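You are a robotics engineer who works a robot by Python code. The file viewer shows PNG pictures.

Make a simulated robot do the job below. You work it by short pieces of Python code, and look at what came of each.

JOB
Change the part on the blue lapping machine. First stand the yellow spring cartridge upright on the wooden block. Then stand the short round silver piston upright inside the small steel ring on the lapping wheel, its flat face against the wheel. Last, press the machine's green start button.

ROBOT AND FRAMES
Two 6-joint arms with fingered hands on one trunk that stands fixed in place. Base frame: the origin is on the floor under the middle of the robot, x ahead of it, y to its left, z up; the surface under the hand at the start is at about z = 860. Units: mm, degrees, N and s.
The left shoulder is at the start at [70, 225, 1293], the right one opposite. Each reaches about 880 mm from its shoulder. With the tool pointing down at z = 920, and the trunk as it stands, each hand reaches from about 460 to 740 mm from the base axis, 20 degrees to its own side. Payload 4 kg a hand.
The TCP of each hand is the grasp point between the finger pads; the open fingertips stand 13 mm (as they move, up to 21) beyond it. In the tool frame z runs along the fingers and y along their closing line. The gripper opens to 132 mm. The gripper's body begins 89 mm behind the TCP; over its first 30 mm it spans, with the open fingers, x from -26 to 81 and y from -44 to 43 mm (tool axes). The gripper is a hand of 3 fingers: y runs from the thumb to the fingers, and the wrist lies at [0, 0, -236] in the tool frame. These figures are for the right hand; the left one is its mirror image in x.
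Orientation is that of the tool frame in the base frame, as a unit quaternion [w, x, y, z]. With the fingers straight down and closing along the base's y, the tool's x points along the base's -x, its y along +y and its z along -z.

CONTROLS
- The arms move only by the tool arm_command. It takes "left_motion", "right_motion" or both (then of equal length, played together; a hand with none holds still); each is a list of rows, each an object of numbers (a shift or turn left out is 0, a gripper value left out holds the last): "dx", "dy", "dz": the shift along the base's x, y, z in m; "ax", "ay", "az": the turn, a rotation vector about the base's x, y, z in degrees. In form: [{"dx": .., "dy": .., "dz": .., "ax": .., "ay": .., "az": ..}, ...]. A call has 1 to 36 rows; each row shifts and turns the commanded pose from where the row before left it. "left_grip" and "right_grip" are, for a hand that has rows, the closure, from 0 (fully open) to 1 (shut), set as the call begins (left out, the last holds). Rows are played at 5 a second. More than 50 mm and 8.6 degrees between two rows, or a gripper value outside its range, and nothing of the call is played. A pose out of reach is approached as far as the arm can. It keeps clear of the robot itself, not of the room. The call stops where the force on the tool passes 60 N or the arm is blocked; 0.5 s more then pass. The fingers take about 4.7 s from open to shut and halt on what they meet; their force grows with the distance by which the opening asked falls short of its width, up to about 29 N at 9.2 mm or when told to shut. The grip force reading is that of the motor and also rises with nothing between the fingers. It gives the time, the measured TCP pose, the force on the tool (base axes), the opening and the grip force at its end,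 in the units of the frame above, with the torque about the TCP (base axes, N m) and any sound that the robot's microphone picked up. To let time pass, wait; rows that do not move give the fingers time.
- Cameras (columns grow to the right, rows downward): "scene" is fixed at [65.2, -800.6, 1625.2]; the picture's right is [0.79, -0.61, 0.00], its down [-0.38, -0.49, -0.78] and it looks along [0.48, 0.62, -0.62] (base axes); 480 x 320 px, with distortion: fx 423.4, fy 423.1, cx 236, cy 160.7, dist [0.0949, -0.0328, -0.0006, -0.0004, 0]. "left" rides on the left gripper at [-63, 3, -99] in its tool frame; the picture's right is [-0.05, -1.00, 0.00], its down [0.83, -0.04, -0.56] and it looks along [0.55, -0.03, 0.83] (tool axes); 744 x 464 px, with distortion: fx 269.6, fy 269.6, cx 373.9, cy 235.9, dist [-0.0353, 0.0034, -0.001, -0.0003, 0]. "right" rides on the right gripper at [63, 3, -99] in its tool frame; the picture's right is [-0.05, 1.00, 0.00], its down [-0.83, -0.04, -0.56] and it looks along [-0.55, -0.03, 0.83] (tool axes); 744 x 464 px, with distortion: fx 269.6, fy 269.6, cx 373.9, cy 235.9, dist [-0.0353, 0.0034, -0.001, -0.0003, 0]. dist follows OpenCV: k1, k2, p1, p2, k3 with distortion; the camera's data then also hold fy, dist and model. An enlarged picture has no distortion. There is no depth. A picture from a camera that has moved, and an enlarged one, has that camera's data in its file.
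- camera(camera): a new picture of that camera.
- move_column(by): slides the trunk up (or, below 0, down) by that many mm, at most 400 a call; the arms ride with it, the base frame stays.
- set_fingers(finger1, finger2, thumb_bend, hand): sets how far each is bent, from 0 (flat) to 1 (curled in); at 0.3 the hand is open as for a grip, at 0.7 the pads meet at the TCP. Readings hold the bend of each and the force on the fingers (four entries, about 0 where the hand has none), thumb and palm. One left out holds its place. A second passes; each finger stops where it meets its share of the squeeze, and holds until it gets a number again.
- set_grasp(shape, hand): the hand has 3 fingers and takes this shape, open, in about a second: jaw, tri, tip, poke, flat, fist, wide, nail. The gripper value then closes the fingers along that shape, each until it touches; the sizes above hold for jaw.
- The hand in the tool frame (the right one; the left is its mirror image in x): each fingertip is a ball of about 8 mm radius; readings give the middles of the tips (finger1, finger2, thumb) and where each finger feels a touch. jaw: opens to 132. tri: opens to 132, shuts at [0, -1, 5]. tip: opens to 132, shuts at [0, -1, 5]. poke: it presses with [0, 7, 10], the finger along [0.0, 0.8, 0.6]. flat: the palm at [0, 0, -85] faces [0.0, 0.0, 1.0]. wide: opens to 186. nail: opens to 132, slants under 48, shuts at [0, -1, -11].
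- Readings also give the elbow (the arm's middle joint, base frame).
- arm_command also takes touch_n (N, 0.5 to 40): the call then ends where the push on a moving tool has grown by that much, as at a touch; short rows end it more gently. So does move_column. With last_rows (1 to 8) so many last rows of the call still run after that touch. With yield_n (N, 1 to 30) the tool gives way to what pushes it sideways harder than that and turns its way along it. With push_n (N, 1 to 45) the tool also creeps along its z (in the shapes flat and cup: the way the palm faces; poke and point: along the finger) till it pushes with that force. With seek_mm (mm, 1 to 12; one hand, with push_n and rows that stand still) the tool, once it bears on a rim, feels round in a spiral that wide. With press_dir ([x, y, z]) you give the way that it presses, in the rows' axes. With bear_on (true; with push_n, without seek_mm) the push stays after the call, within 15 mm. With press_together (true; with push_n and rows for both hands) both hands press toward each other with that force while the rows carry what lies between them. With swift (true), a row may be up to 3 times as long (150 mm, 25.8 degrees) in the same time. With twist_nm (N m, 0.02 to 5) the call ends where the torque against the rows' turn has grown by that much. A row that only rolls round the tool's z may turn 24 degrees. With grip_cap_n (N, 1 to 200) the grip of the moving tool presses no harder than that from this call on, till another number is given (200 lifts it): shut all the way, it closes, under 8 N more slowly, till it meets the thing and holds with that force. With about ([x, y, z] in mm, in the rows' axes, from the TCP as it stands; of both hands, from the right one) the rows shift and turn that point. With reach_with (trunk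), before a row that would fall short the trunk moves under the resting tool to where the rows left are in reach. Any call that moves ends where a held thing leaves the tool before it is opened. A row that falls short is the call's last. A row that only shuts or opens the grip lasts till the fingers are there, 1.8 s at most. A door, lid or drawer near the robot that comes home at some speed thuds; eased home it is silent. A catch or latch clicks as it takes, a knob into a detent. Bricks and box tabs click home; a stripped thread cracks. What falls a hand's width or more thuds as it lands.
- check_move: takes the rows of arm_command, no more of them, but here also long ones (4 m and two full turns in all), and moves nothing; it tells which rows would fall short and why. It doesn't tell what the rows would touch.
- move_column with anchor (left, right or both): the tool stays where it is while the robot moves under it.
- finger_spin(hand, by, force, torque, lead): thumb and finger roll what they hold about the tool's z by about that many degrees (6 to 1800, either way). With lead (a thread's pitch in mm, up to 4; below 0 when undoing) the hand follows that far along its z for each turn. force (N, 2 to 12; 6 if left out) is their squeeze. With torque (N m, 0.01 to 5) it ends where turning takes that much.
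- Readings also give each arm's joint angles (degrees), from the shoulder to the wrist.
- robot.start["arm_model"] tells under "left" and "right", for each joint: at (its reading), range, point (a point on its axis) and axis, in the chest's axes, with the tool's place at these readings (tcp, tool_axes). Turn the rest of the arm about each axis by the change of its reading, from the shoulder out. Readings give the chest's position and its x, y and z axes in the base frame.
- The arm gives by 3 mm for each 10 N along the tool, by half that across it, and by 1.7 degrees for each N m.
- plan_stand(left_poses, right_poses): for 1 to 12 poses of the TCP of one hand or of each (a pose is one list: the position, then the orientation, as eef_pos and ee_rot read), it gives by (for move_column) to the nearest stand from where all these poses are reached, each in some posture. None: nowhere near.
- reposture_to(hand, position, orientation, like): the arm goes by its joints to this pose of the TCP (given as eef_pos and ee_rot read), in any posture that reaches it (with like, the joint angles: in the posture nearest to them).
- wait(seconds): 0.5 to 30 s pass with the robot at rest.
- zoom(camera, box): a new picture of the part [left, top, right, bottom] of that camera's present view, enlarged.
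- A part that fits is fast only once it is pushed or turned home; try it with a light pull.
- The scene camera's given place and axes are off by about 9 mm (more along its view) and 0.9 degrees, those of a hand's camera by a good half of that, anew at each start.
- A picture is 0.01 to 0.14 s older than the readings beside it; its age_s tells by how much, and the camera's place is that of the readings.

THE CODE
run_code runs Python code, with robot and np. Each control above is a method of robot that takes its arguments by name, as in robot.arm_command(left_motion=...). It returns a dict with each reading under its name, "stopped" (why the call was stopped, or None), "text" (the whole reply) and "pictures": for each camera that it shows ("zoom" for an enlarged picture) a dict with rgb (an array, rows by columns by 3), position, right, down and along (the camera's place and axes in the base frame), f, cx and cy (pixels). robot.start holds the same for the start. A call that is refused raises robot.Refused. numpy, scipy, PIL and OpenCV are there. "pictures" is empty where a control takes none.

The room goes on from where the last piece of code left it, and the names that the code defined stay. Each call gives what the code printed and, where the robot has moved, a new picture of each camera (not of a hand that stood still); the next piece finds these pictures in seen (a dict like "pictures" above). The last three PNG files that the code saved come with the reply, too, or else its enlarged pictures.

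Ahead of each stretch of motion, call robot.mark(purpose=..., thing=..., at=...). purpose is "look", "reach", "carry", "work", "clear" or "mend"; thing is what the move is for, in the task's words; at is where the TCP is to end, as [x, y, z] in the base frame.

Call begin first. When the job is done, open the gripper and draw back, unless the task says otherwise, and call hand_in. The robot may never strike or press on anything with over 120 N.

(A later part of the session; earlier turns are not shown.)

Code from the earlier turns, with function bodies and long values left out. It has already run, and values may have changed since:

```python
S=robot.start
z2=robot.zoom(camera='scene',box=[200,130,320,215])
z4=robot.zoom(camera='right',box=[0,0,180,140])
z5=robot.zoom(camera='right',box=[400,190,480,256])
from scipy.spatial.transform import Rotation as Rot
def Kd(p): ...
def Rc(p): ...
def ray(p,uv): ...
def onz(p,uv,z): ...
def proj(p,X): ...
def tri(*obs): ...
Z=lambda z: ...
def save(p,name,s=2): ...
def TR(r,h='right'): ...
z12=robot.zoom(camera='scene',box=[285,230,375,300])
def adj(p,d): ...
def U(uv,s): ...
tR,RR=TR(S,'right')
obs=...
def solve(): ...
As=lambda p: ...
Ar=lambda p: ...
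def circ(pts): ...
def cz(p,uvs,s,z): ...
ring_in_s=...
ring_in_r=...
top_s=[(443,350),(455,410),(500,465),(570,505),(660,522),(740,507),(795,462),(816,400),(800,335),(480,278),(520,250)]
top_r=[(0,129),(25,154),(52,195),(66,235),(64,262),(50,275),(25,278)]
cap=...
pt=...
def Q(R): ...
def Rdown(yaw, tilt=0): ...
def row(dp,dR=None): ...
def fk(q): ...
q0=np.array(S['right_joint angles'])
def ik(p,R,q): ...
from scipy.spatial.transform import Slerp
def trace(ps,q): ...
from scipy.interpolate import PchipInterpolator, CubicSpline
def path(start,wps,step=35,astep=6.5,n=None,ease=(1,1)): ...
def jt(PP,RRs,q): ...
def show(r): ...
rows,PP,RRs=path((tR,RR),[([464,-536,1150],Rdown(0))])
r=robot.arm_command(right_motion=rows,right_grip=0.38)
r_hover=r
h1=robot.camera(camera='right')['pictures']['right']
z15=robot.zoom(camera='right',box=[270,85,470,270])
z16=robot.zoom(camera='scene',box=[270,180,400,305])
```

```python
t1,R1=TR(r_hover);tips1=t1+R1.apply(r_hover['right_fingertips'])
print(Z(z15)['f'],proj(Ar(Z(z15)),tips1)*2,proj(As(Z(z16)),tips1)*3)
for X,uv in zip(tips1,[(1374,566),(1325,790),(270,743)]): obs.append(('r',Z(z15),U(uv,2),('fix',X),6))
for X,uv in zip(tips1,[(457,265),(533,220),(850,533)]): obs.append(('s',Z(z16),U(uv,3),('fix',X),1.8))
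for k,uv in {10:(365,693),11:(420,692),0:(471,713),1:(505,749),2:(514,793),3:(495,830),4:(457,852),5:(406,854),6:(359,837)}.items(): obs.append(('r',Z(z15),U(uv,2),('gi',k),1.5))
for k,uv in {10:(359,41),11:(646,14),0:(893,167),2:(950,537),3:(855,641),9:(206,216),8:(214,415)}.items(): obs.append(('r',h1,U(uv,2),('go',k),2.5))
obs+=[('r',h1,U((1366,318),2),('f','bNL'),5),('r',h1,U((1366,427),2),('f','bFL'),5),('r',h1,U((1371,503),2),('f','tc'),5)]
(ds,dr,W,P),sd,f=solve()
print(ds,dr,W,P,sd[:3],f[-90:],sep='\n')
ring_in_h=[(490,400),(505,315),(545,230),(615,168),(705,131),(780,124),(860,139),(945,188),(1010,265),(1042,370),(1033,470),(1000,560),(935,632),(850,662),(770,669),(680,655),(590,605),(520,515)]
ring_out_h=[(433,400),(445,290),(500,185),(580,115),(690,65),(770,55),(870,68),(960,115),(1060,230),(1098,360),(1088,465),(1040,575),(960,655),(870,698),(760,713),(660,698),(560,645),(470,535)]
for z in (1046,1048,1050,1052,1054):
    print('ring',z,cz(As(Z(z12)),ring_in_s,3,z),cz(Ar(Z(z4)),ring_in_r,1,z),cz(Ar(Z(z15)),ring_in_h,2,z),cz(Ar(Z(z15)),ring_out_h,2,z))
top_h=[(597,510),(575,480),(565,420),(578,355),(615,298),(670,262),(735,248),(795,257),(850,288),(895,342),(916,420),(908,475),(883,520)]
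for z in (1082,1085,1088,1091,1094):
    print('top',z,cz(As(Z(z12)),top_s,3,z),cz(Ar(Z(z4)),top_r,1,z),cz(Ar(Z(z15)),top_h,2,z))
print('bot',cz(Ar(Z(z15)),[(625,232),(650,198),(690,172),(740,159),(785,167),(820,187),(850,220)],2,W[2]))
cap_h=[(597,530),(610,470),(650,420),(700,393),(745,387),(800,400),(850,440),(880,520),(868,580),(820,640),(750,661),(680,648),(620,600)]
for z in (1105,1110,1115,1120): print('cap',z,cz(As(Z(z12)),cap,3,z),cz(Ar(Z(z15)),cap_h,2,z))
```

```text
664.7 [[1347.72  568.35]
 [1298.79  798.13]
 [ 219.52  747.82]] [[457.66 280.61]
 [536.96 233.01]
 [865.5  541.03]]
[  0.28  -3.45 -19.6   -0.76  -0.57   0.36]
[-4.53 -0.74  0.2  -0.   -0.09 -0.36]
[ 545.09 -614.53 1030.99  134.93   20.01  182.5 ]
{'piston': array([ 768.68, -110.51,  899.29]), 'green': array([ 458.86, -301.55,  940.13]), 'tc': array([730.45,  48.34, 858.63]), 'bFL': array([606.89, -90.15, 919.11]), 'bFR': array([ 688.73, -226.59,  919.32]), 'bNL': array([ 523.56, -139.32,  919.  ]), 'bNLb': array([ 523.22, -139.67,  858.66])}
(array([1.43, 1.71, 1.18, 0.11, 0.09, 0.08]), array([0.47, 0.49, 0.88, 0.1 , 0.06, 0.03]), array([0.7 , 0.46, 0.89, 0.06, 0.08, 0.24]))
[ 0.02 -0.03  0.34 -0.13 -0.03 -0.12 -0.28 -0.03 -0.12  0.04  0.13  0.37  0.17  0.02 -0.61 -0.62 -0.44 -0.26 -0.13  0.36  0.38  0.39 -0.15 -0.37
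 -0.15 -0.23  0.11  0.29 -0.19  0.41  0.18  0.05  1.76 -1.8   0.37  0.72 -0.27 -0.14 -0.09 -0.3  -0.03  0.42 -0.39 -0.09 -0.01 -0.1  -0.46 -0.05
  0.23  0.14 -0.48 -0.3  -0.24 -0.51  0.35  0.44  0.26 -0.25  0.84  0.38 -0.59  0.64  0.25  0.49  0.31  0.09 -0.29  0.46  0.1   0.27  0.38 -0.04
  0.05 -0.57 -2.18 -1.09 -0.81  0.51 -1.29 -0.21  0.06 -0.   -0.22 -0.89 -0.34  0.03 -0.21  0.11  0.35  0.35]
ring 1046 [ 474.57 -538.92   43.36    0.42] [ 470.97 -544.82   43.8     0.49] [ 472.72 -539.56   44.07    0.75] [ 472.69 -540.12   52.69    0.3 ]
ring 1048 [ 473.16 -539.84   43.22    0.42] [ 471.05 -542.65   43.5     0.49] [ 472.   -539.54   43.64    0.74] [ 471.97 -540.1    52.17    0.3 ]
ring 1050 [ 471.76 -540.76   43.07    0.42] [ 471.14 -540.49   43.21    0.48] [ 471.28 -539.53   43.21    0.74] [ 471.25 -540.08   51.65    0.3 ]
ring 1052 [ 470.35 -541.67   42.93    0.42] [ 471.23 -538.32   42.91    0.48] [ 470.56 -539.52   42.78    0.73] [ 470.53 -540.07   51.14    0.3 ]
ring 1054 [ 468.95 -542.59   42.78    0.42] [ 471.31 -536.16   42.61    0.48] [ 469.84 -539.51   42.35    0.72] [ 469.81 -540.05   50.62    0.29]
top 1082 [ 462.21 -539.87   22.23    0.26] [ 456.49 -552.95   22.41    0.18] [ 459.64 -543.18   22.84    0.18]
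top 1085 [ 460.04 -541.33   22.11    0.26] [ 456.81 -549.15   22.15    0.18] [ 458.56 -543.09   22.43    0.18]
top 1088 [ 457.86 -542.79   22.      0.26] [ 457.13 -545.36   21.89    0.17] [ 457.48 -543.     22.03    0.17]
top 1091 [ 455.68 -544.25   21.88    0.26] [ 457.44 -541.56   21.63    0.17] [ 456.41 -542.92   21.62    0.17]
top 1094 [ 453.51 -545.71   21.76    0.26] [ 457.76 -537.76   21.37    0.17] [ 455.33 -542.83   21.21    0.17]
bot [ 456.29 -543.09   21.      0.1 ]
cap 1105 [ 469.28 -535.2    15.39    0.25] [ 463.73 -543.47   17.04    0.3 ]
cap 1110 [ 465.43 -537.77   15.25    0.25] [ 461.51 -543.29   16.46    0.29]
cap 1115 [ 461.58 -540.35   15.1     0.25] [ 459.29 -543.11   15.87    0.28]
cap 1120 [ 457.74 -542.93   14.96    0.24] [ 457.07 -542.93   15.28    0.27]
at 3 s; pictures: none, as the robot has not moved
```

```python
def cur(r): return TR(r)
rows,PP,RRs=path(cur(r),[([458.5,-543,1120],Rdown(0)),([457.5,-544,1078],Rdown(0))],step=20)
c=robot.check_move(right_motion=rows)['text'];print(c)
if c.startswith('every'):
    robot.mark(purpose='reach',thing='yellow spring cartridge',at=[457.5,-544,1078])
    r=robot.arm_command(right_motion=rows,right_grip=0.52)
    show(r)
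    if r['stopped'] is None and np.linalg.norm(np.array(r['right_eef_pos'])-[457.5,-544,1078])<3:
        r=robot.arm_command(right_motion=[row([0,0,0])],right_grip=1.0,grip_cap_n=22)
        show(r)
```

```text
every row is in reach
right fingertips at the last pose, as now bent (base frame): [[443.0, -495.0, 1073.0], [467.0, -495.0, 1073.0], [455.0, -594.0, 1075.0]]
stopped None
time_s 5.0
right_eef_pos [455.2, -544.6, 1079.4]
right_ee_rot [-0.005, -0.002, 1.0, -0.001]
right_force [0.8, 0.1, -0.2]
right_torque [0.01, 0.01, 0.02]
right_opening 62.5
right_grip_force 0.1
right_finger forces [0.0, 0.0, 0.1, 0.0, 0.0, 0.1]
right_fingertips [[12.2, 39.3, 4.9], [-12.3, 38.5, 4.9], [-0.5, -39.9, 3.9]]
right_joint angles [168.1, 71.7, 0.0, 93.0, -72.5, -76.7, -87.2]
chest position [23.6, -1.2, 1291.8]
right joints allow a turn about the tool's z of [260.0, -80.0]
stopped None
time_s 6.8
right_eef_pos [455.2, -544.8, 1079.3]
right_ee_rot [-0.005, -0.002, 1.0, -0.001]
right_force [-0.2, -0.2, 0.6]
right_torque [-0.04, 0.04, 0.01]
right_opening 36.4
right_grip_force 21.8
right_finger forces [10.0, 11.0, 0.0, 0.0, 20.7, 0.0]
right_fingertips [[11.6, 24.0, 5.8], [-11.6, 26.3, 4.3], [-0.3, -25.7, 4.2]]
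right_joint angles [168.1, 71.7, 0.0, 93.0, -72.5, -76.7, -87.2]
chest position [23.5, -1.5, 1291.8]
left_mean force [0.04, -0.05, 0.1]
right_mean force [-0.18, -0.42, 0.06]
right_touch [[8.1, 20.4, 4.8], [-10.0, 22.4, 5.6], [-1.0, -20.2, 4.0]]
right joints allow a turn about the tool's z of [260.0, -80.0]
at 7 s; pictures: scene, right
```

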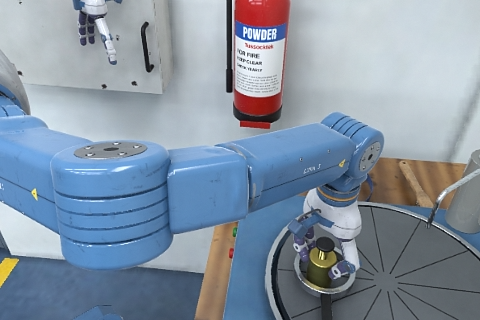

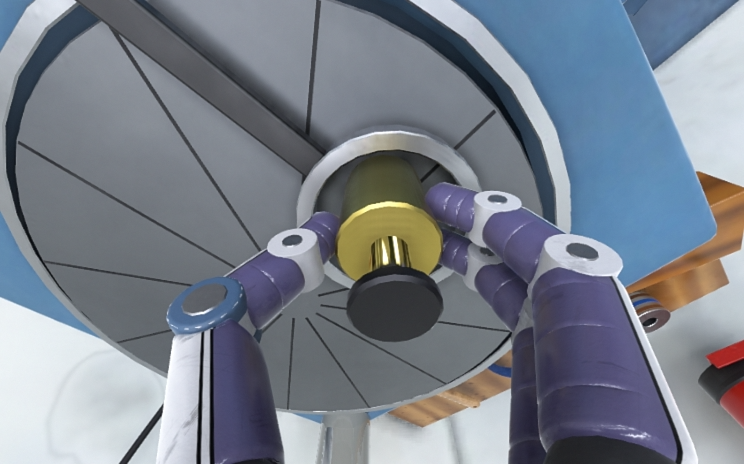

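```python
r_gc=r;hg=seen['right']
rows,PP,RRs=path(cur(r),[([457,-541,1122],Rdown(0)),([480,-485,1138],Rdown(0)),([545,-325,1125],Rdown(0)),([598,-198,1055],Rdown(0)),([604,-184,984],Rdown(0))],step=30)
c=robot.check_move(right_motion=rows)['text'];print(len(rows),c)
if c.startswith('every'):
    robot.mark(purpose='carry',thing='yellow spring cartridge',at=[604,-184,968])
    r=robot.arm_command(right_motion=rows)
    show(r)
```

```text
19 every row is in reach
right fingertips at the last pose, as now bent (base frame): [[592.0, -158.0, 978.0], [616.0, -157.0, 978.0], [604.0, -209.0, 979.0]]
stopped None
time_s 11.1
right_eef_pos [603.8, -183.9, 982.9]
right_ee_rot [0.007, 0.0, 1.0, -0.001]
right_force [-0.8, 0.6, -3.2]
right_torque [0.01, 0.02, -0.01]
right_opening 36.4
right_grip_force 21.7
right_finger forces [10.2, 11.2, 0.0, 0.0, 20.7, 0.1]
right_fingertips [[11.6, 24.0, 5.8], [-11.6, 26.3, 4.3], [-0.3, -25.7, 4.2]]
right_joint angles [125.3, -6.3, 0.0, 84.9, 5.3, -38.6, -88.9]
chest position [24.0, -1.5, 1291.8]
right_touch [[8.3, 20.8, 5.3], [-9.4, 22.3, 5.2], [-1.1, -20.3, 5.1]]
right joints allow a turn about the tool's z of [260.0, -80.0]
at 11 s; pictures: scene, right
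```

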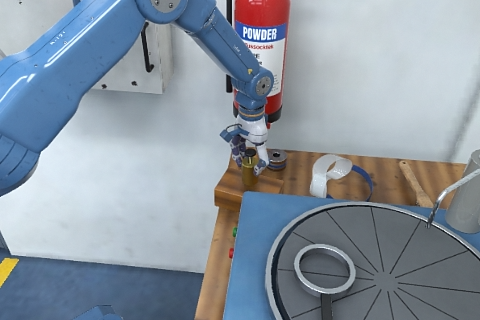

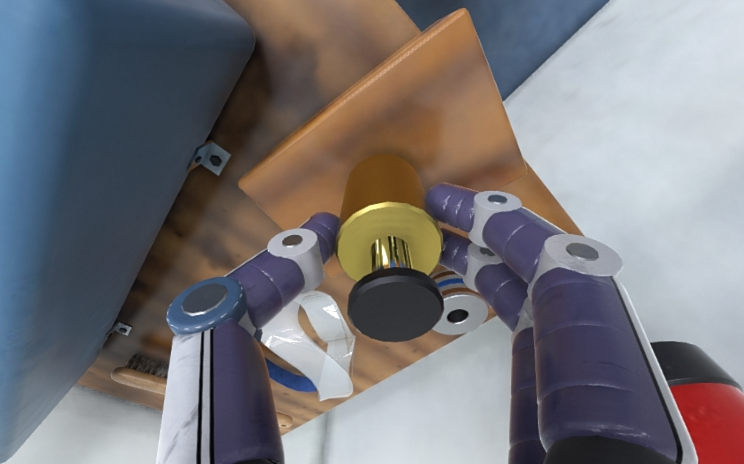

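```python
h2=seen['right'];r_b=r
print('block corners',[onz(Ar(h2),uv,919.5).round(1) for uv in [(466,8),(238,184),(527,173)]])
p,R=cur(r);Rp=cur(r_gc)[1]
dR=Rot.from_rotvec((Rp*R.inv()).as_rotvec()*0.8/2)
rows=[row([0,0,-5],dR),row([0,0,-5],dR)]+[row([0,0,-2])]*6
r=robot.arm_command(right_motion=rows,touch_n=2.5)
show(r)
```

```text
block corners [array([ 522.4, -139.9,  919.5]), array([ 603.4, -276.1,  919.5]), array([606.6, -90.5, 919.5])]
stopped stopped in row 6 (right hand): the force on the tool changed by as much as was asked; the commanded pose now lies on the row's line, as far along as the tool got
time_s 12.8
right_eef_pos [604.7, -184.4, 968.5]
right_ee_rot [-0.004, 0.001, 1.0, -0.001]
right_force [0.1, 0.3, -2.6]
right_torque [0.07, -0.01, 0.0]
right_opening 36.4
right_grip_force 21.9
right_finger forces [10.2, 12.0, 0.0, 0.0, 21.1, 0.1]
right_fingertips [[11.6, 24.0, 5.8], [-11.6, 26.3, 4.3], [-0.3, -25.7, 4.2]]
right_joint angles [122.8, -6.1, 0.0, 82.9, 4.9, -39.2, -88.5]
chest position [24.7, -0.0, 1292.9]
right_touch [[7.7, 21.0, 5.0], [-8.6, 21.2, 4.8], [-1.2, -21.7, 4.0]]
right joints allow a turn about the tool's z of [260.0, -80.0]
stopped in row 6 (right hand) the force on the tool changed by as much as was asked; the commanded pose now lies on the row's line, as far along as the tool got
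at 13 s; pictures: scene, right
```

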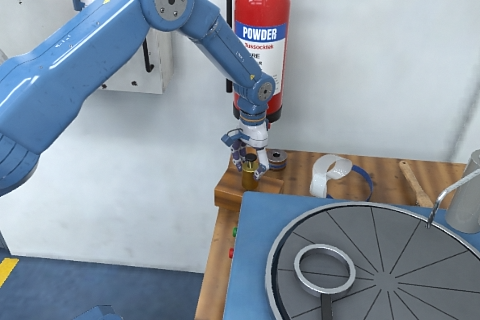

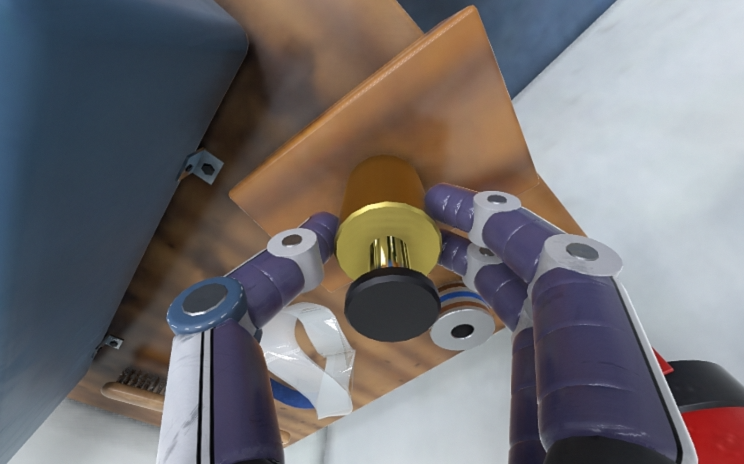

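```python
w=robot.wait(seconds=0.5);print(w['right_mean force'],w['right_torque'],w['right_eef_pos'])
z17=robot.zoom(camera='right',box=[410,270,520,365])
z18=robot.zoom(camera='scene',box=[205,135,305,210])
save(Z(z17),'a.png',2);save(Z(z18),'b.png',2)
```

```text
[-0.17, -0.19, -2.29] [-0.01, 0.02, 0.0] [604.4, -184.4, 968.5]
at 13 s; pictures: scene, a.png, b.png
```

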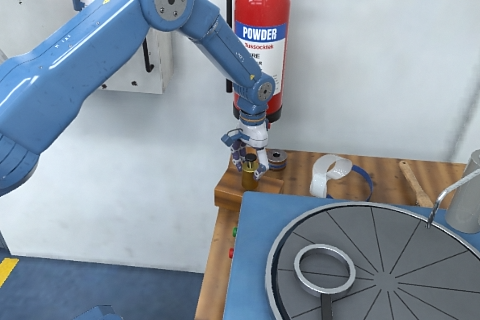

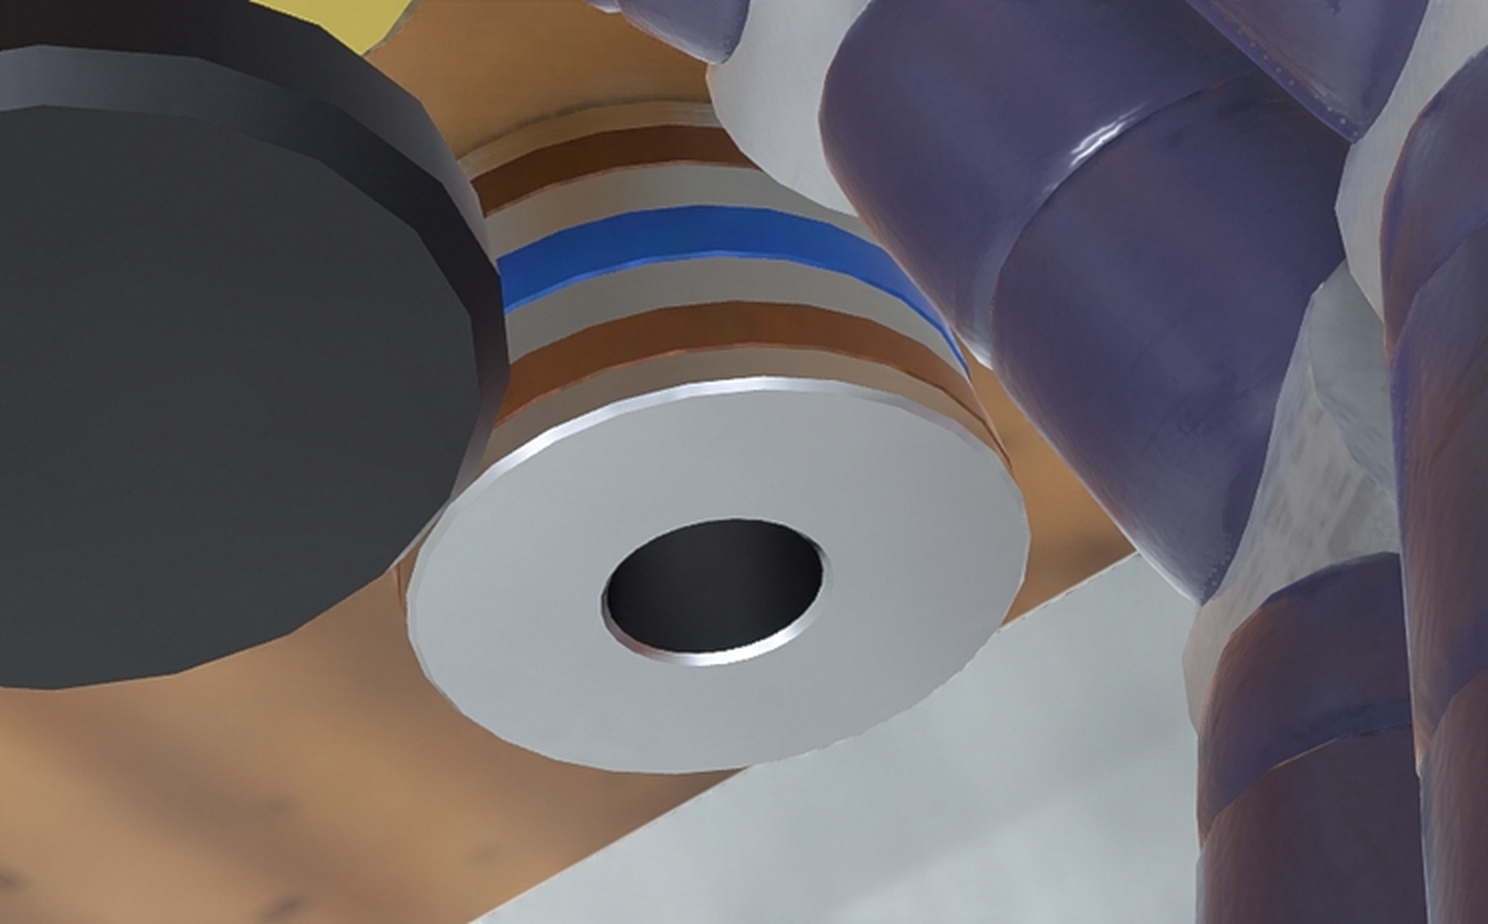

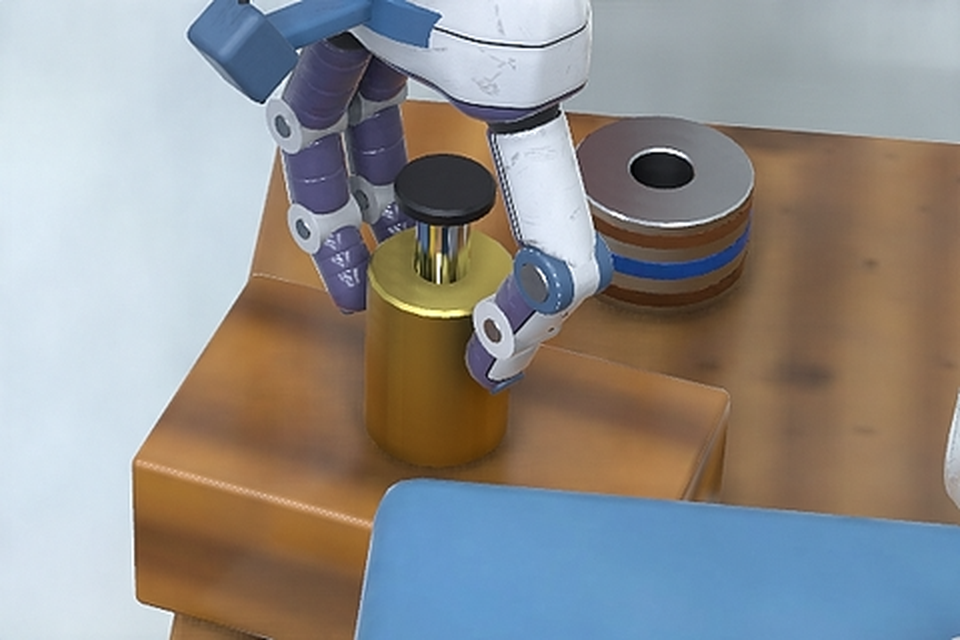

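```python
pt2=[(408,605),(420,545),(480,475),(560,425),(660,388),(770,376),(870,385),(960,422),(1015,480),(1030,545),(1000,625),(920,700),(800,755),(680,773),(560,762),(470,720),(422,665)]
for z in (896,898,900,902): print(z,cz(Ar(Z(z17)),pt2,2,z),cz(Ar(Z(z5)),pt,1,z),onz(As(Z(z2)),(301.5,93.5),z))
p,R=cur(w)
rows,PP,RRs=path((p+[0,0,-1],R),[([606,-184,1030],Rdown(0)),([640,-170,1046],Rdown(2,5)),([735,-120,1000],Rdown(9,19)),([760,-112,942],Rdown(10,21))],step=28)
rows=[row([0,0,-1])]+[row([0,0,0])]*4+rows
c=robot.check_move(right_motion=rows)['text'];print(len(rows),c)
print(robot.check_move(right_motion=rows+[row([7,1,-48])])['text'])
```

```text
896 [ 773.71 -109.1    32.54    0.22] [ 770.83 -109.51   32.11    0.69] [ 771.1  -107.36  896.  ]
898 [ 770.99 -109.98   32.17    0.22] [ 769.54 -110.03   31.96    0.69] [ 769.18 -109.26  898.  ]
900 [ 768.28 -110.86   31.79    0.22] [ 768.24 -110.56   31.82    0.69] [ 767.26 -111.15  900.  ]
902 [ 765.57 -111.75   31.41    0.22] [ 766.95 -111.09   31.67    0.68] [ 765.35 -113.04  902.  ]
18 every row is in reach
right fingertips at the last pose, as now bent (base frame): [[746.0, -88.0, 934.0], [768.0, -83.0, 942.0], [766.0, -137.0, 939.0]]
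every row is in reach
right fingertips at the last pose, as now bent (base frame): [[753.0, -87.0, 886.0], [775.0, -82.0, 894.0], [773.0, -136.0, 891.0]]
at 13 s; pictures: scene
```

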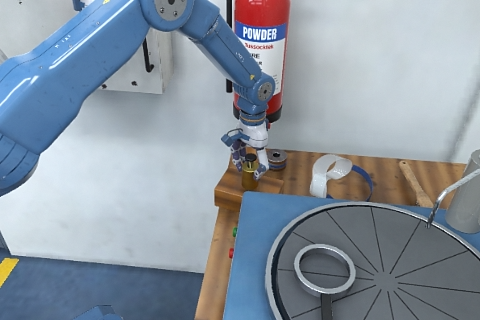

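```python
RP=Rdown(20,21.5)
p,R=cur(w)
rows1,_,_=path((p+[0,0,-1],R),[([606,-184,1032],Rdown(0))],step=25)
rows1=[row([0,0,-1])]+[row([0,0,0])]*3+rows1
wp=[([640,-170,1046],Rdown(4,5)),([735,-124,1000],Rdown(17,19)),([760,-114,942],RP)]
rows2,_,_=path(([606,-184,1032],Rdown(0)),wp,step=28)
c=robot.check_move(right_motion=rows1+rows2+[row([7,2,-47])])['text'];print(c)
if c.startswith('every'):
    robot.mark(purpose='clear',thing='yellow spring cartridge',at=[606,-184,1032])
    r=robot.arm_command(right_motion=rows1,right_grip=0.35);show(r)
    if r['stopped'] is None and r['right_opening']>70:
        rows2,_,_=path(cur(r),wp,step=28)
        robot.mark(purpose='reach',thing='silver piston',at=[767,-112,895])
        r=robot.arm_command(right_motion=rows2);show(r)
```

```text
every row is in reach
right fingertips at the last pose, as now bent (base frame): [[749.0, -91.0, 887.0], [770.0, -82.0, 895.0], [777.0, -136.0, 892.0]]
stopped None
time_s 15.4
right_eef_pos [605.8, -184.3, 1032.1]
right_ee_rot [-0.001, 0.002, 1.0, 0.001]
right_force [0.0, -0.4, 0.7]
right_torque [0.04, 0.0, -0.01]
right_opening 83.9
right_grip_force 0.1
right_finger forces [0.0, 0.1, 0.1, 0.1, 0.1, 0.0]
right_fingertips [[12.1, 49.9, 5.1], [-11.8, 50.4, 5.3], [-0.1, -51.2, 4.0]]
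right_joint angles [130.8, -6.1, 0.0, 84.9, 5.8, -44.9, -89.2]
chest position [25.5, -0.8, 1292.6]
right joints allow a turn about the tool's z of [260.0, -80.0]
stopped None
time_s 17.9
right_eef_pos [760.0, -114.2, 941.9]
right_ee_rot [0.181, -0.173, 0.968, 0.032]
right_force [-0.6, 0.5, -0.1]
right_torque [0.05, 0.03, 0.0]
right_opening 83.9
right_grip_force 0.1
right_finger forces [0.1, 0.0, 0.0, 0.0, 0.1, 0.0]
right_fingertips [[12.1, 49.9, 5.1], [-11.8, 50.4, 5.3], [-0.1, -51.2, 4.0]]
right_joint angles [104.0, -8.8, 0.0, 50.6, 11.3, -31.8, -109.8]
chest position [25.6, -0.9, 1292.6]
right joints allow a turn about the tool's z of [280.0, -60.0]
at 18 s; pictures: scene, right
```

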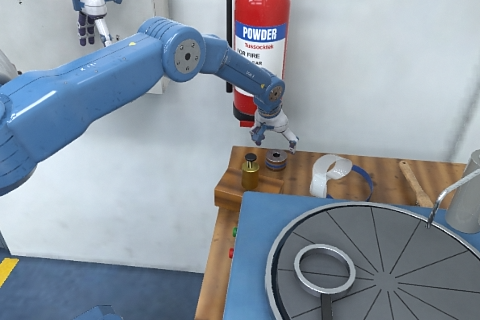

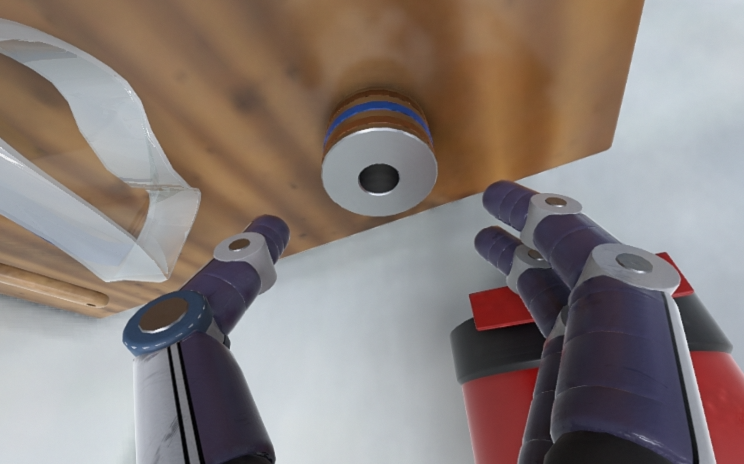

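```python
r_ph=r;h3=seen['right']
z19=robot.zoom(camera='right',box=[300,75,460,230])
z20=robot.zoom(camera='scene',box=[285,235,365,305])
save(Z(z19),'a.png',2);save(Z(z20),'b.png',3)
print(onz(Ar(h3),(379,179),900),onz(Ar(h3),(612,149),860))
```

```text
[ 767.98 -109.73  900.  ] [729.65  51.69 860.  ]
at 18 s; pictures: a.png, b.png
```

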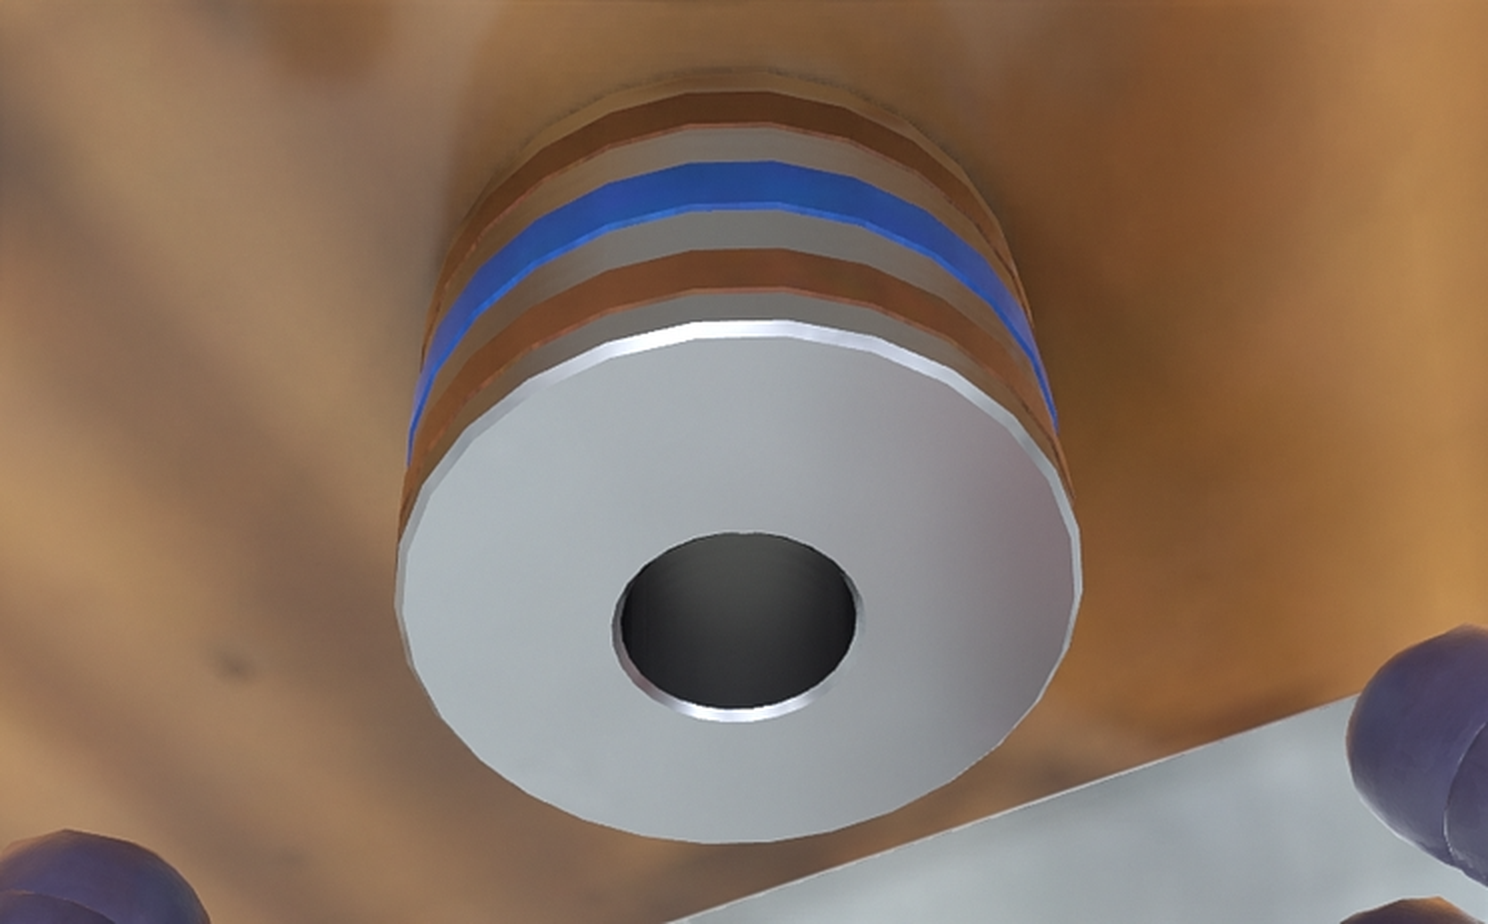

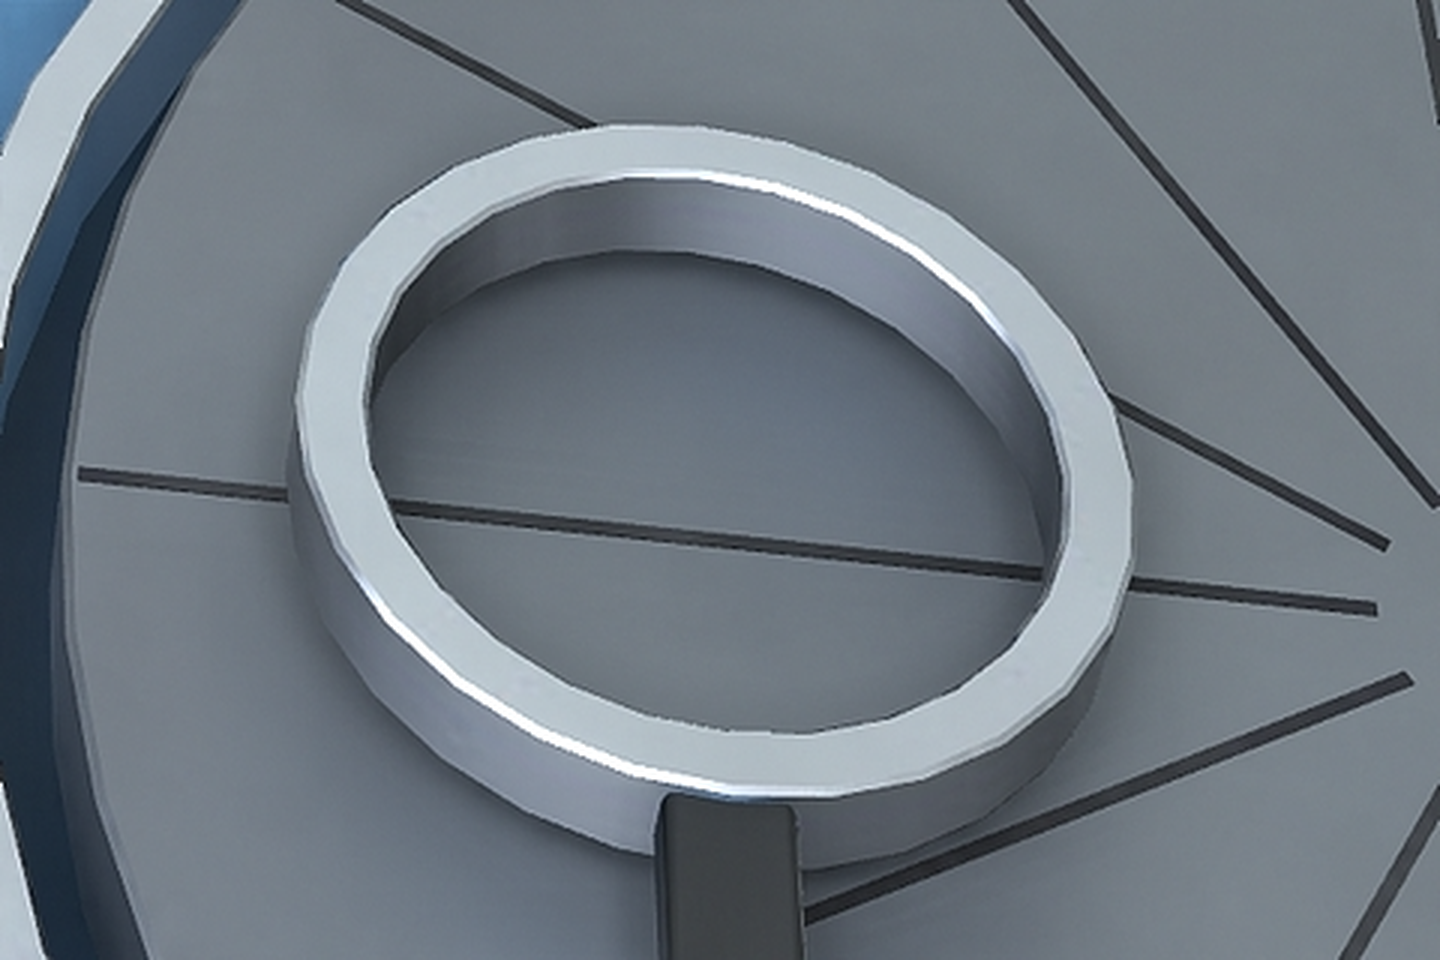

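```python
pt3=[(394,600),(399,543),(420,483),(465,425),(530,377),(608,342),(695,322),(785,320),(872,336),(950,370),(1015,415),(1058,470),(1080,530),(1082,590),(1072,645),(1040,700),(1000,750),(945,790),(885,820),(810,838),(735,844),(660,839),(590,822),(525,795),(475,760),(435,712),(408,660)]
for z in (897,898,899,900,901): print(z,cz(Ar(Z(z19)),pt3,2,z),cz(Ar(Z(z17)),pt2,2,z))
c=cz(Ar(Z(z19)),pt3,2,899.5)
for uv in ((740,69),(740,320)):
    print([(z,round(np.linalg.norm(onz(Ar(Z(z19)),U(uv,2),z)[:2]-c[:2]),1)) for z in (858,860,862,898,899,900)])
rb=[(385,368),(425,325),(480,288),(545,263),(620,250),(700,253),(775,270),(850,300),(915,342),(970,395),(1010,455)]
print('ring bottom',cz(As(Z(z20)),rb,3,1031),[round(np.linalg.norm(onz(As(Z(z20)),U(uv,3),1031)[:2]-[471.5,-540.5]),1) for uv in rb])
rt=[(369,410),(378,345),(402,290),(443,245),(497,210),(563,187),(635,178),(715,182),(790,200),(865,230),(930,272),(990,328),(1035,395),(1058,465),(1061,530),(1048,595),(1012,648),(960,690),(890,720),(810,734),(730,731),(645,716),(565,682),(495,640),(440,587),(398,528),(376,470)]
for z in (1046,1048,1050):print(z,cz(As(Z(z20)),rt,3,z))
print(RP.apply([[12,35,5],[-12,35,5],[0,-36,4]]))
```

```text
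897 [ 771.1  -108.36   33.12    0.22] [ 772.35 -109.54   32.36    0.22]
898 [ 770.22 -108.69   32.83    0.22] [ 770.99 -109.98   32.17    0.22]
899 [ 769.34 -109.02   32.54    0.22] [ 769.64 -110.42   31.98    0.22]
900 [ 768.46 -109.34   32.25    0.22] [ 768.28 -110.86   31.79    0.22]
901 [ 767.58 -109.67   31.96    0.21] [ 766.93 -111.3    31.6     0.22]
[(858, np.float64(31.5)), (860, np.float64(32.4)), (862, np.float64(33.4)), (898, np.float64(50.6)), (899, np.float64(51.1)), (900, np.float64(51.6))]
[(858, np.float64(5.6)), (860, np.float64(6.9)), (862, np.float64(8.1)), (898, np.float64(31.4)), (899, np.float64(32.0)), (900, np.float64(32.7))]
ring bottom [ 473.96 -538.35   43.28    0.18] [np.float64(44.9), np.float64(45.1), np.float64(45.5), np.float64(45.9), np.float64(46.4), np.float64(46.6), np.float64(46.5), np.float64(46.5), np.float64(46.0), np.float64(45.3), np.float64(44.5)]
1046 [ 473.45 -538.75   43.22    0.27]
1048 [ 472.05 -539.67   43.07    0.27]
1050 [ 470.65 -540.58   42.93    0.27]
[[-20.74  29.7   -9.05]
 [  0.24  37.33  -0.25]
 [ 13.69 -33.33  -3.72]]
at 18 s; pictures: none, as the robot has not moved
```

```python
G=np.array([767.1,-110.3,895.7])
rows,_,_=path(cur(r),[([766,-111,918],RP),(G,RP)],step=14)
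c=robot.check_move(right_motion=rows)['text'];print(len(rows),c)
if c.startswith('every'):
    r=robot.arm_command(right_motion=rows,right_grip=0.41);show(r)
    e=np.array(r['right_eef_pos'])-G
    if r['stopped'] is None and np.linalg.norm(e)<2.5 and abs(e[2])<1.1:
        r=robot.arm_command(right_motion=[row([0,0,0])],right_grip=1.0,grip_cap_n=27);show(r)
```

```text
6 every row is in reach
right fingertips at the last pose, as now bent (base frame): [[741.0, -65.0, 887.0], [762.0, -58.0, 896.0], [786.0, -157.0, 893.0]]
stopped None
time_s 19.6
right_eef_pos [765.8, -108.7, 897.0]
right_ee_rot [0.183, -0.172, 0.967, 0.034]
right_force [-0.4, 0.3, -0.1]
right_torque [0.02, 0.01, 0.0]
right_opening 77.4
right_grip_force 0.1
right_finger forces [0.0, 0.1, 0.1, 0.0, 0.0, 0.0]
right_fingertips [[12.3, 46.1, 5.0], [-11.9, 47.4, 5.6], [0.2, -47.9, 3.8]]
right_joint angles [94.7, -8.4, 0.0, 40.2, 9.0, -32.6, -108.2]
chest position [25.6, -0.8, 1292.6]
right joints allow a turn about the tool's z of [270.0, -60.0]
at 20 s; pictures: scene, right
```

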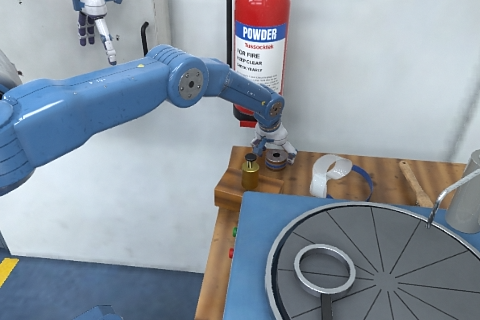

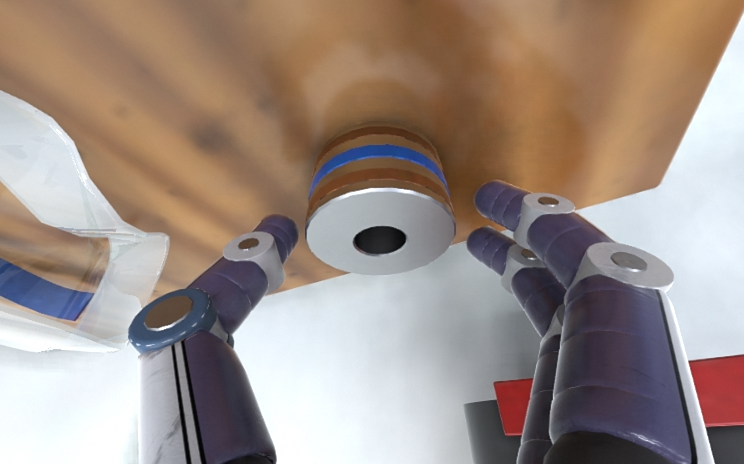

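```python
print(onz(Ar(seen['right']),(380,241.5),900))
r=robot.arm_command(right_motion=[row([0.9,-1.0,-1.3])]+[row([0,0,0])]*5,right_grip=1.0,grip_cap_n=27);show(r)
t,R=cur(r);print(t+R.apply(r['right_fingertips']))
if r.get('right_touch'):print([t+R.apply(x) for x in r['right_touch'] if x is not None])
```

```text
[ 770.83 -109.42  900.  ]
stopped None
time_s 21.3
right_eef_pos [767.7, -109.5, 894.7]
right_ee_rot [0.18, -0.17, 0.968, 0.032]
right_force [1.4, 0.1, 1.4]
right_torque [0.0, 0.0, 0.09]
right_opening 54.6
right_grip_force 27.5
right_finger forces [11.2, 12.3, 0.0, 0.0, 24.3, 0.1]
right_fingertips [[12.1, 34.4, 5.0], [-12.0, 33.4, 5.5], [-0.3, -37.6, 4.2]]
right_joint angles [93.7, -8.4, 0.0, 38.2, 8.3, -33.9, -107.6]
chest position [25.5, -1.2, 1292.7]
left_mean force [0.27, 0.16, -0.16]
right_mean force [0.15, -0.02, 0.06]
right_touch [[10.2, 29.8, 6.2], [-11.1, 27.0, 4.9], [1.6, -32.2, 2.9]]
right joints allow a turn about the tool's z of [270.0, -60.0]
[[ 747.05  -80.39  885.71]
 [ 768.7   -73.61  893.91]
 [ 782.2  -144.24  890.86]]
[array([750.69, -83.96, 885.27]), array([769.89, -79.99, 894.14]), array([ 778.25, -139.92,  891.39])]
at 21 s; pictures: scene, right
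```

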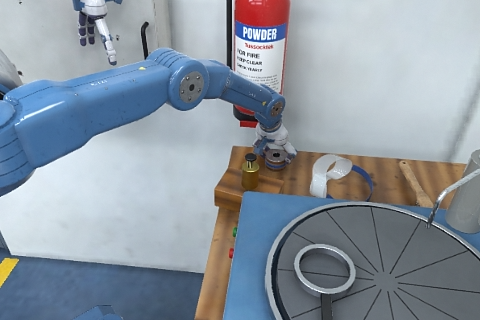

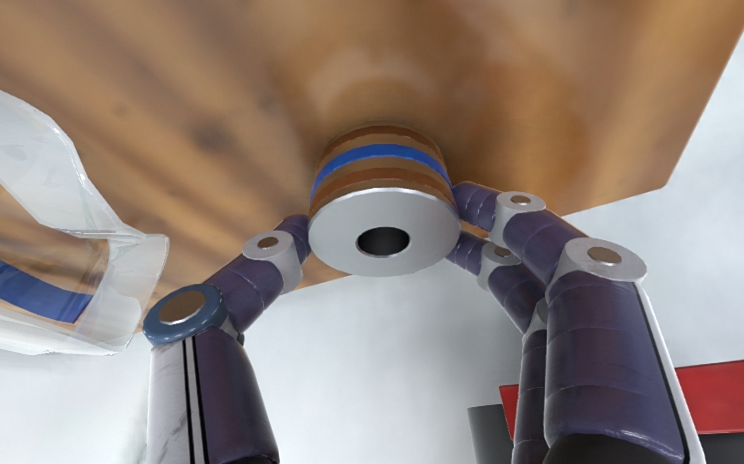

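```python
r_gp=r;hgp=seen['right'];tg,Rg=cur(r)
def Ry(d): return Rot.from_euler('z',d,degrees=True)*Rg
off=np.array([769.2,-109.5,860])-tg
D=-108
T=np.array([471.3,-540.2,1031])-Rot.from_euler('z',D,degrees=True).apply(off);print(T)
wp=[(tg+[-4,-4,32],Rg),([738,-138,1020],Ry(-8)),([680,-225,1105],Ry(-32)),([560,-405,1128],Ry(-80)),(T+[4,8,52],Ry(D+3)),(T+[0,0,34],Ry(D))]
rows,PP,RRs=path(cur(r),wp,step=27,astep=6)
print(len(rows));q=jt(PP,RRs,np.array(r['right_joint angles']))
print(robot.check_move(right_motion=rows+[row([0,0,-35])])['text'])
for yaw,tl in((-55,25),(-55,30),(-55,35)):
    trace([(T,Ry(D)),([440,-290,1060],Rdown(yaw,tl)),([424,-285,940],Rdown(yaw,tl)),([440,-301,940],Rdown(yaw,tl))],q)
```

```text
[ 471.76 -538.77 1065.7 ]
27
[ 768. -110.  895.] [  94.   -8.    0.   39.    8.  -34. -107.] 0.0
[ 767. -110.  904.] [  96.   -8.    0.   41.    9.  -33. -108.] 0.0
[ 764. -113.  922.] [ 100.   -8.    0.   46.   10.  -33. -109.] 0.0
[ 760. -117.  947.] [ 105.   -9.    0.   52.   11.  -32. -107.] 0.0
[ 754. -123.  973.] [ 110.   -9.    0.   58.   11.  -31. -106.] 0.0
[ 746. -130.  998.] [ 115.   -9.    0.   63.   11.  -31. -104.] 0.0
[ 738. -138. 1020.] [ 120.   -8.    0.   67.   11.  -30. -102.] 0.0
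[ 729. -149. 1040.] [124.  -8.   0.  72.   9. -30. -96.] 0.0
[ 718. -165. 1061.] [128.  -8.   0.  76.   6. -30. -91.] 0.0
[ 707. -183. 1079.] [132.  -6.   0.  80.   3. -30. -85.] 0.0
[ 695. -202. 1095.] [136.  -5.   0.  84.  -1. -30. -79.] 0.0
[ 682. -222. 1104.] [138.  -3.   0.  87.  -5. -29. -72.] 0.0
[ 669. -241. 1109.] [140.  -1.   0.  90. -11. -29. -63.] 0.0
[ 656. -262. 1113.] [142.   1.   0.  93. -17. -30. -54.] 0.0
[ 641. -283. 1117.] [144.   3.   0.  96. -23. -30. -45.] 0.0
[ 627. -305. 1121.] [146.   6.   0.  98. -30. -32. -36.] 0.0
[ 612. -327. 1124.] [148.   9.   0. 100. -37. -33. -28.] 0.0
[ 597. -350. 1126.] [149.  13.   0. 102. -43. -36. -20.] 0.0
[ 582. -372. 1127.] [151.  17.   0. 103. -49. -39. -12.] 0.0
[ 567. -395. 1128.] [152.  21.   0. 104. -54. -42.  -5.] 0.0
[ 552. -417. 1128.] [154.  26.   0. 105. -59. -46.   0.] 0.0
[ 536. -441. 1127.] [156.  31.   0. 106. -64. -50.   5.] 0.0
[ 519. -465. 1126.] [158.  38.   0. 107. -70. -55.   9.] 0.0
[ 502. -489. 1125.] [161.  45.   0. 107. -75. -60.  12.] 0.0
[ 488. -510. 1122.] [163.  50.   0. 107. -79. -65.  14.] 0.0
[ 478. -527. 1119.] [165.  55.   0. 106. -82. -69.  17.] 0.0
[ 473. -535. 1110.] [164.  57.   0. 105. -84. -71.  19.] 0.0
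[ 472. -539. 1100.] [163.  57.   0. 105. -85. -70.  20.] 0.0
every row is in reach
right fingertips at the last pose, as now bent (base frame): [[507.0, -529.0, 1056.0], [505.0, -551.0, 1065.0], [434.0, -542.0, 1061.0]]
[440, -290, 1060] [155.84  -9.07   0.   137.48 -73.51 -13.83  41.37] 0.0 elbow [ 258.92 -174.45 1566.14] wrist [ 382.7  -208.14 1274.2 ]
[424, -285, 940] [ 130.92  -10.4     0.    134.2  -135.18  -22.48  109.55] 0.0 elbow [ 358.71 -167.08 1470.93] wrist [ 366.68 -203.15 1154.19]
[440, -301, 940] [ 130.56   -2.61    0.    131.43 -128.64  -24.85   96.21] 0.0 elbow [ 363.69 -210.58 1472.39] wrist [ 382.68 -219.14 1154.19]
[440, -290, 1060] [155.3  -18.35   0.   139.15 -86.86 -10.55  60.74] 0.0 elbow [ 256.12 -123.73 1553.44] wrist [ 372.2  -193.16 1264.67]
[424, -285, 940] [ 129.39  -18.04    0.    134.87 -136.17  -25.05  117.76] 0.0 elbow [ 355.12 -125.39 1457.31] wrist [ 356.19 -188.17 1144.67]
[440, -301, 940] [ 128.86   -9.29    0.    132.34 -131.06  -28.12  105.06] 0.0 elbow [ 365.87 -173.23 1461.98] wrist [ 372.19 -204.16 1144.67]
[440, -290, 1060] [ 154.71  -28.57    0.    140.43 -105.42   -7.87   86.15] 0.0 elbow [ 248.6   -71.01 1531.32] wrist [ 362.22 -178.92 1253.59]
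[424, -285, 940] [ 127.68  -25.52    0.    135.02 -134.17  -27.19  123.18] 0.0 elbow [ 347.42  -86.28 1440.19] wrist [ 346.21 -173.93 1133.59]
[440, -301, 940] [ 126.92  -15.9     0.    132.74 -130.57  -31.23  111.32] 0.0 elbow [ 364.92 -136.93 1448.02] wrist [ 362.21 -189.92 1133.59]
at 21 s; pictures: scene
```

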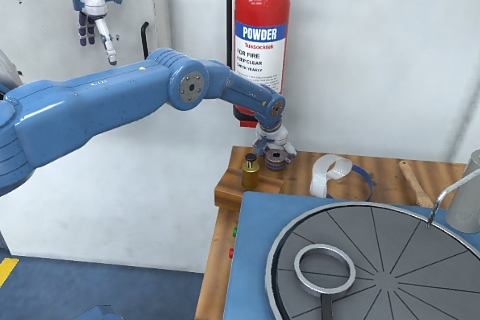

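```python
robot.mark(purpose='carry',thing='silver piston',at=[float(v) for v in T.round(1)])
r=robot.arm_command(right_motion=rows);show(r)
```

```text
stopped None
time_s 27.8
right_eef_pos [470.7, -539.1, 1099.7]
right_ee_rot [0.135, 0.682, 0.706, -0.136]
right_force [0.6, 0.6, -8.2]
right_torque [0.01, 0.01, -0.03]
right_opening 53.0
right_grip_force 27.0
right_finger forces [13.0, 11.9, 0.1, 0.0, 23.8, 0.1]
right_fingertips [[12.1, 34.4, 5.0], [-11.7, 31.0, 5.1], [-0.1, -37.2, 3.9]]
right_joint angles [161.8, 56.2, 0.0, 104.7, -84.6, -69.8, 21.1]
chest position [25.2, -2.0, 1291.9]
right_touch [[10.2, 30.4, 6.5], [-10.1, 26.2, 4.6], [1.3, -30.9, 2.9]]
right joints allow a turn about the tool's z of [150.0, -190.0]
at 28 s; pictures: scene, right
```

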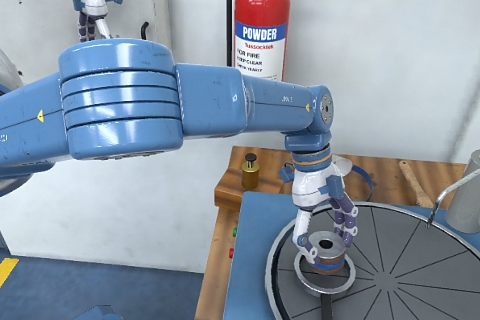

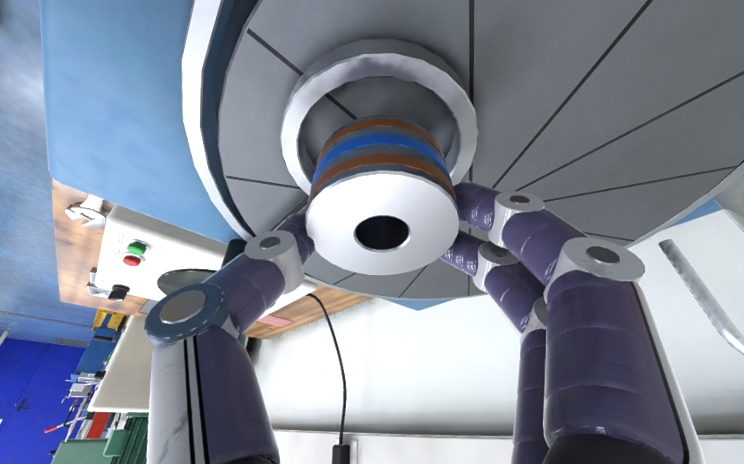

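```python
r_rh=r
z21=robot.zoom(camera='right',box=[290,100,475,285])
z22=robot.zoom(camera='scene',box=[285,215,370,300])
save(Z(z21),'a.png',2);save(Z(z22),'b.png',3)
```

```text
at 28 s; pictures: a.png, b.png
```

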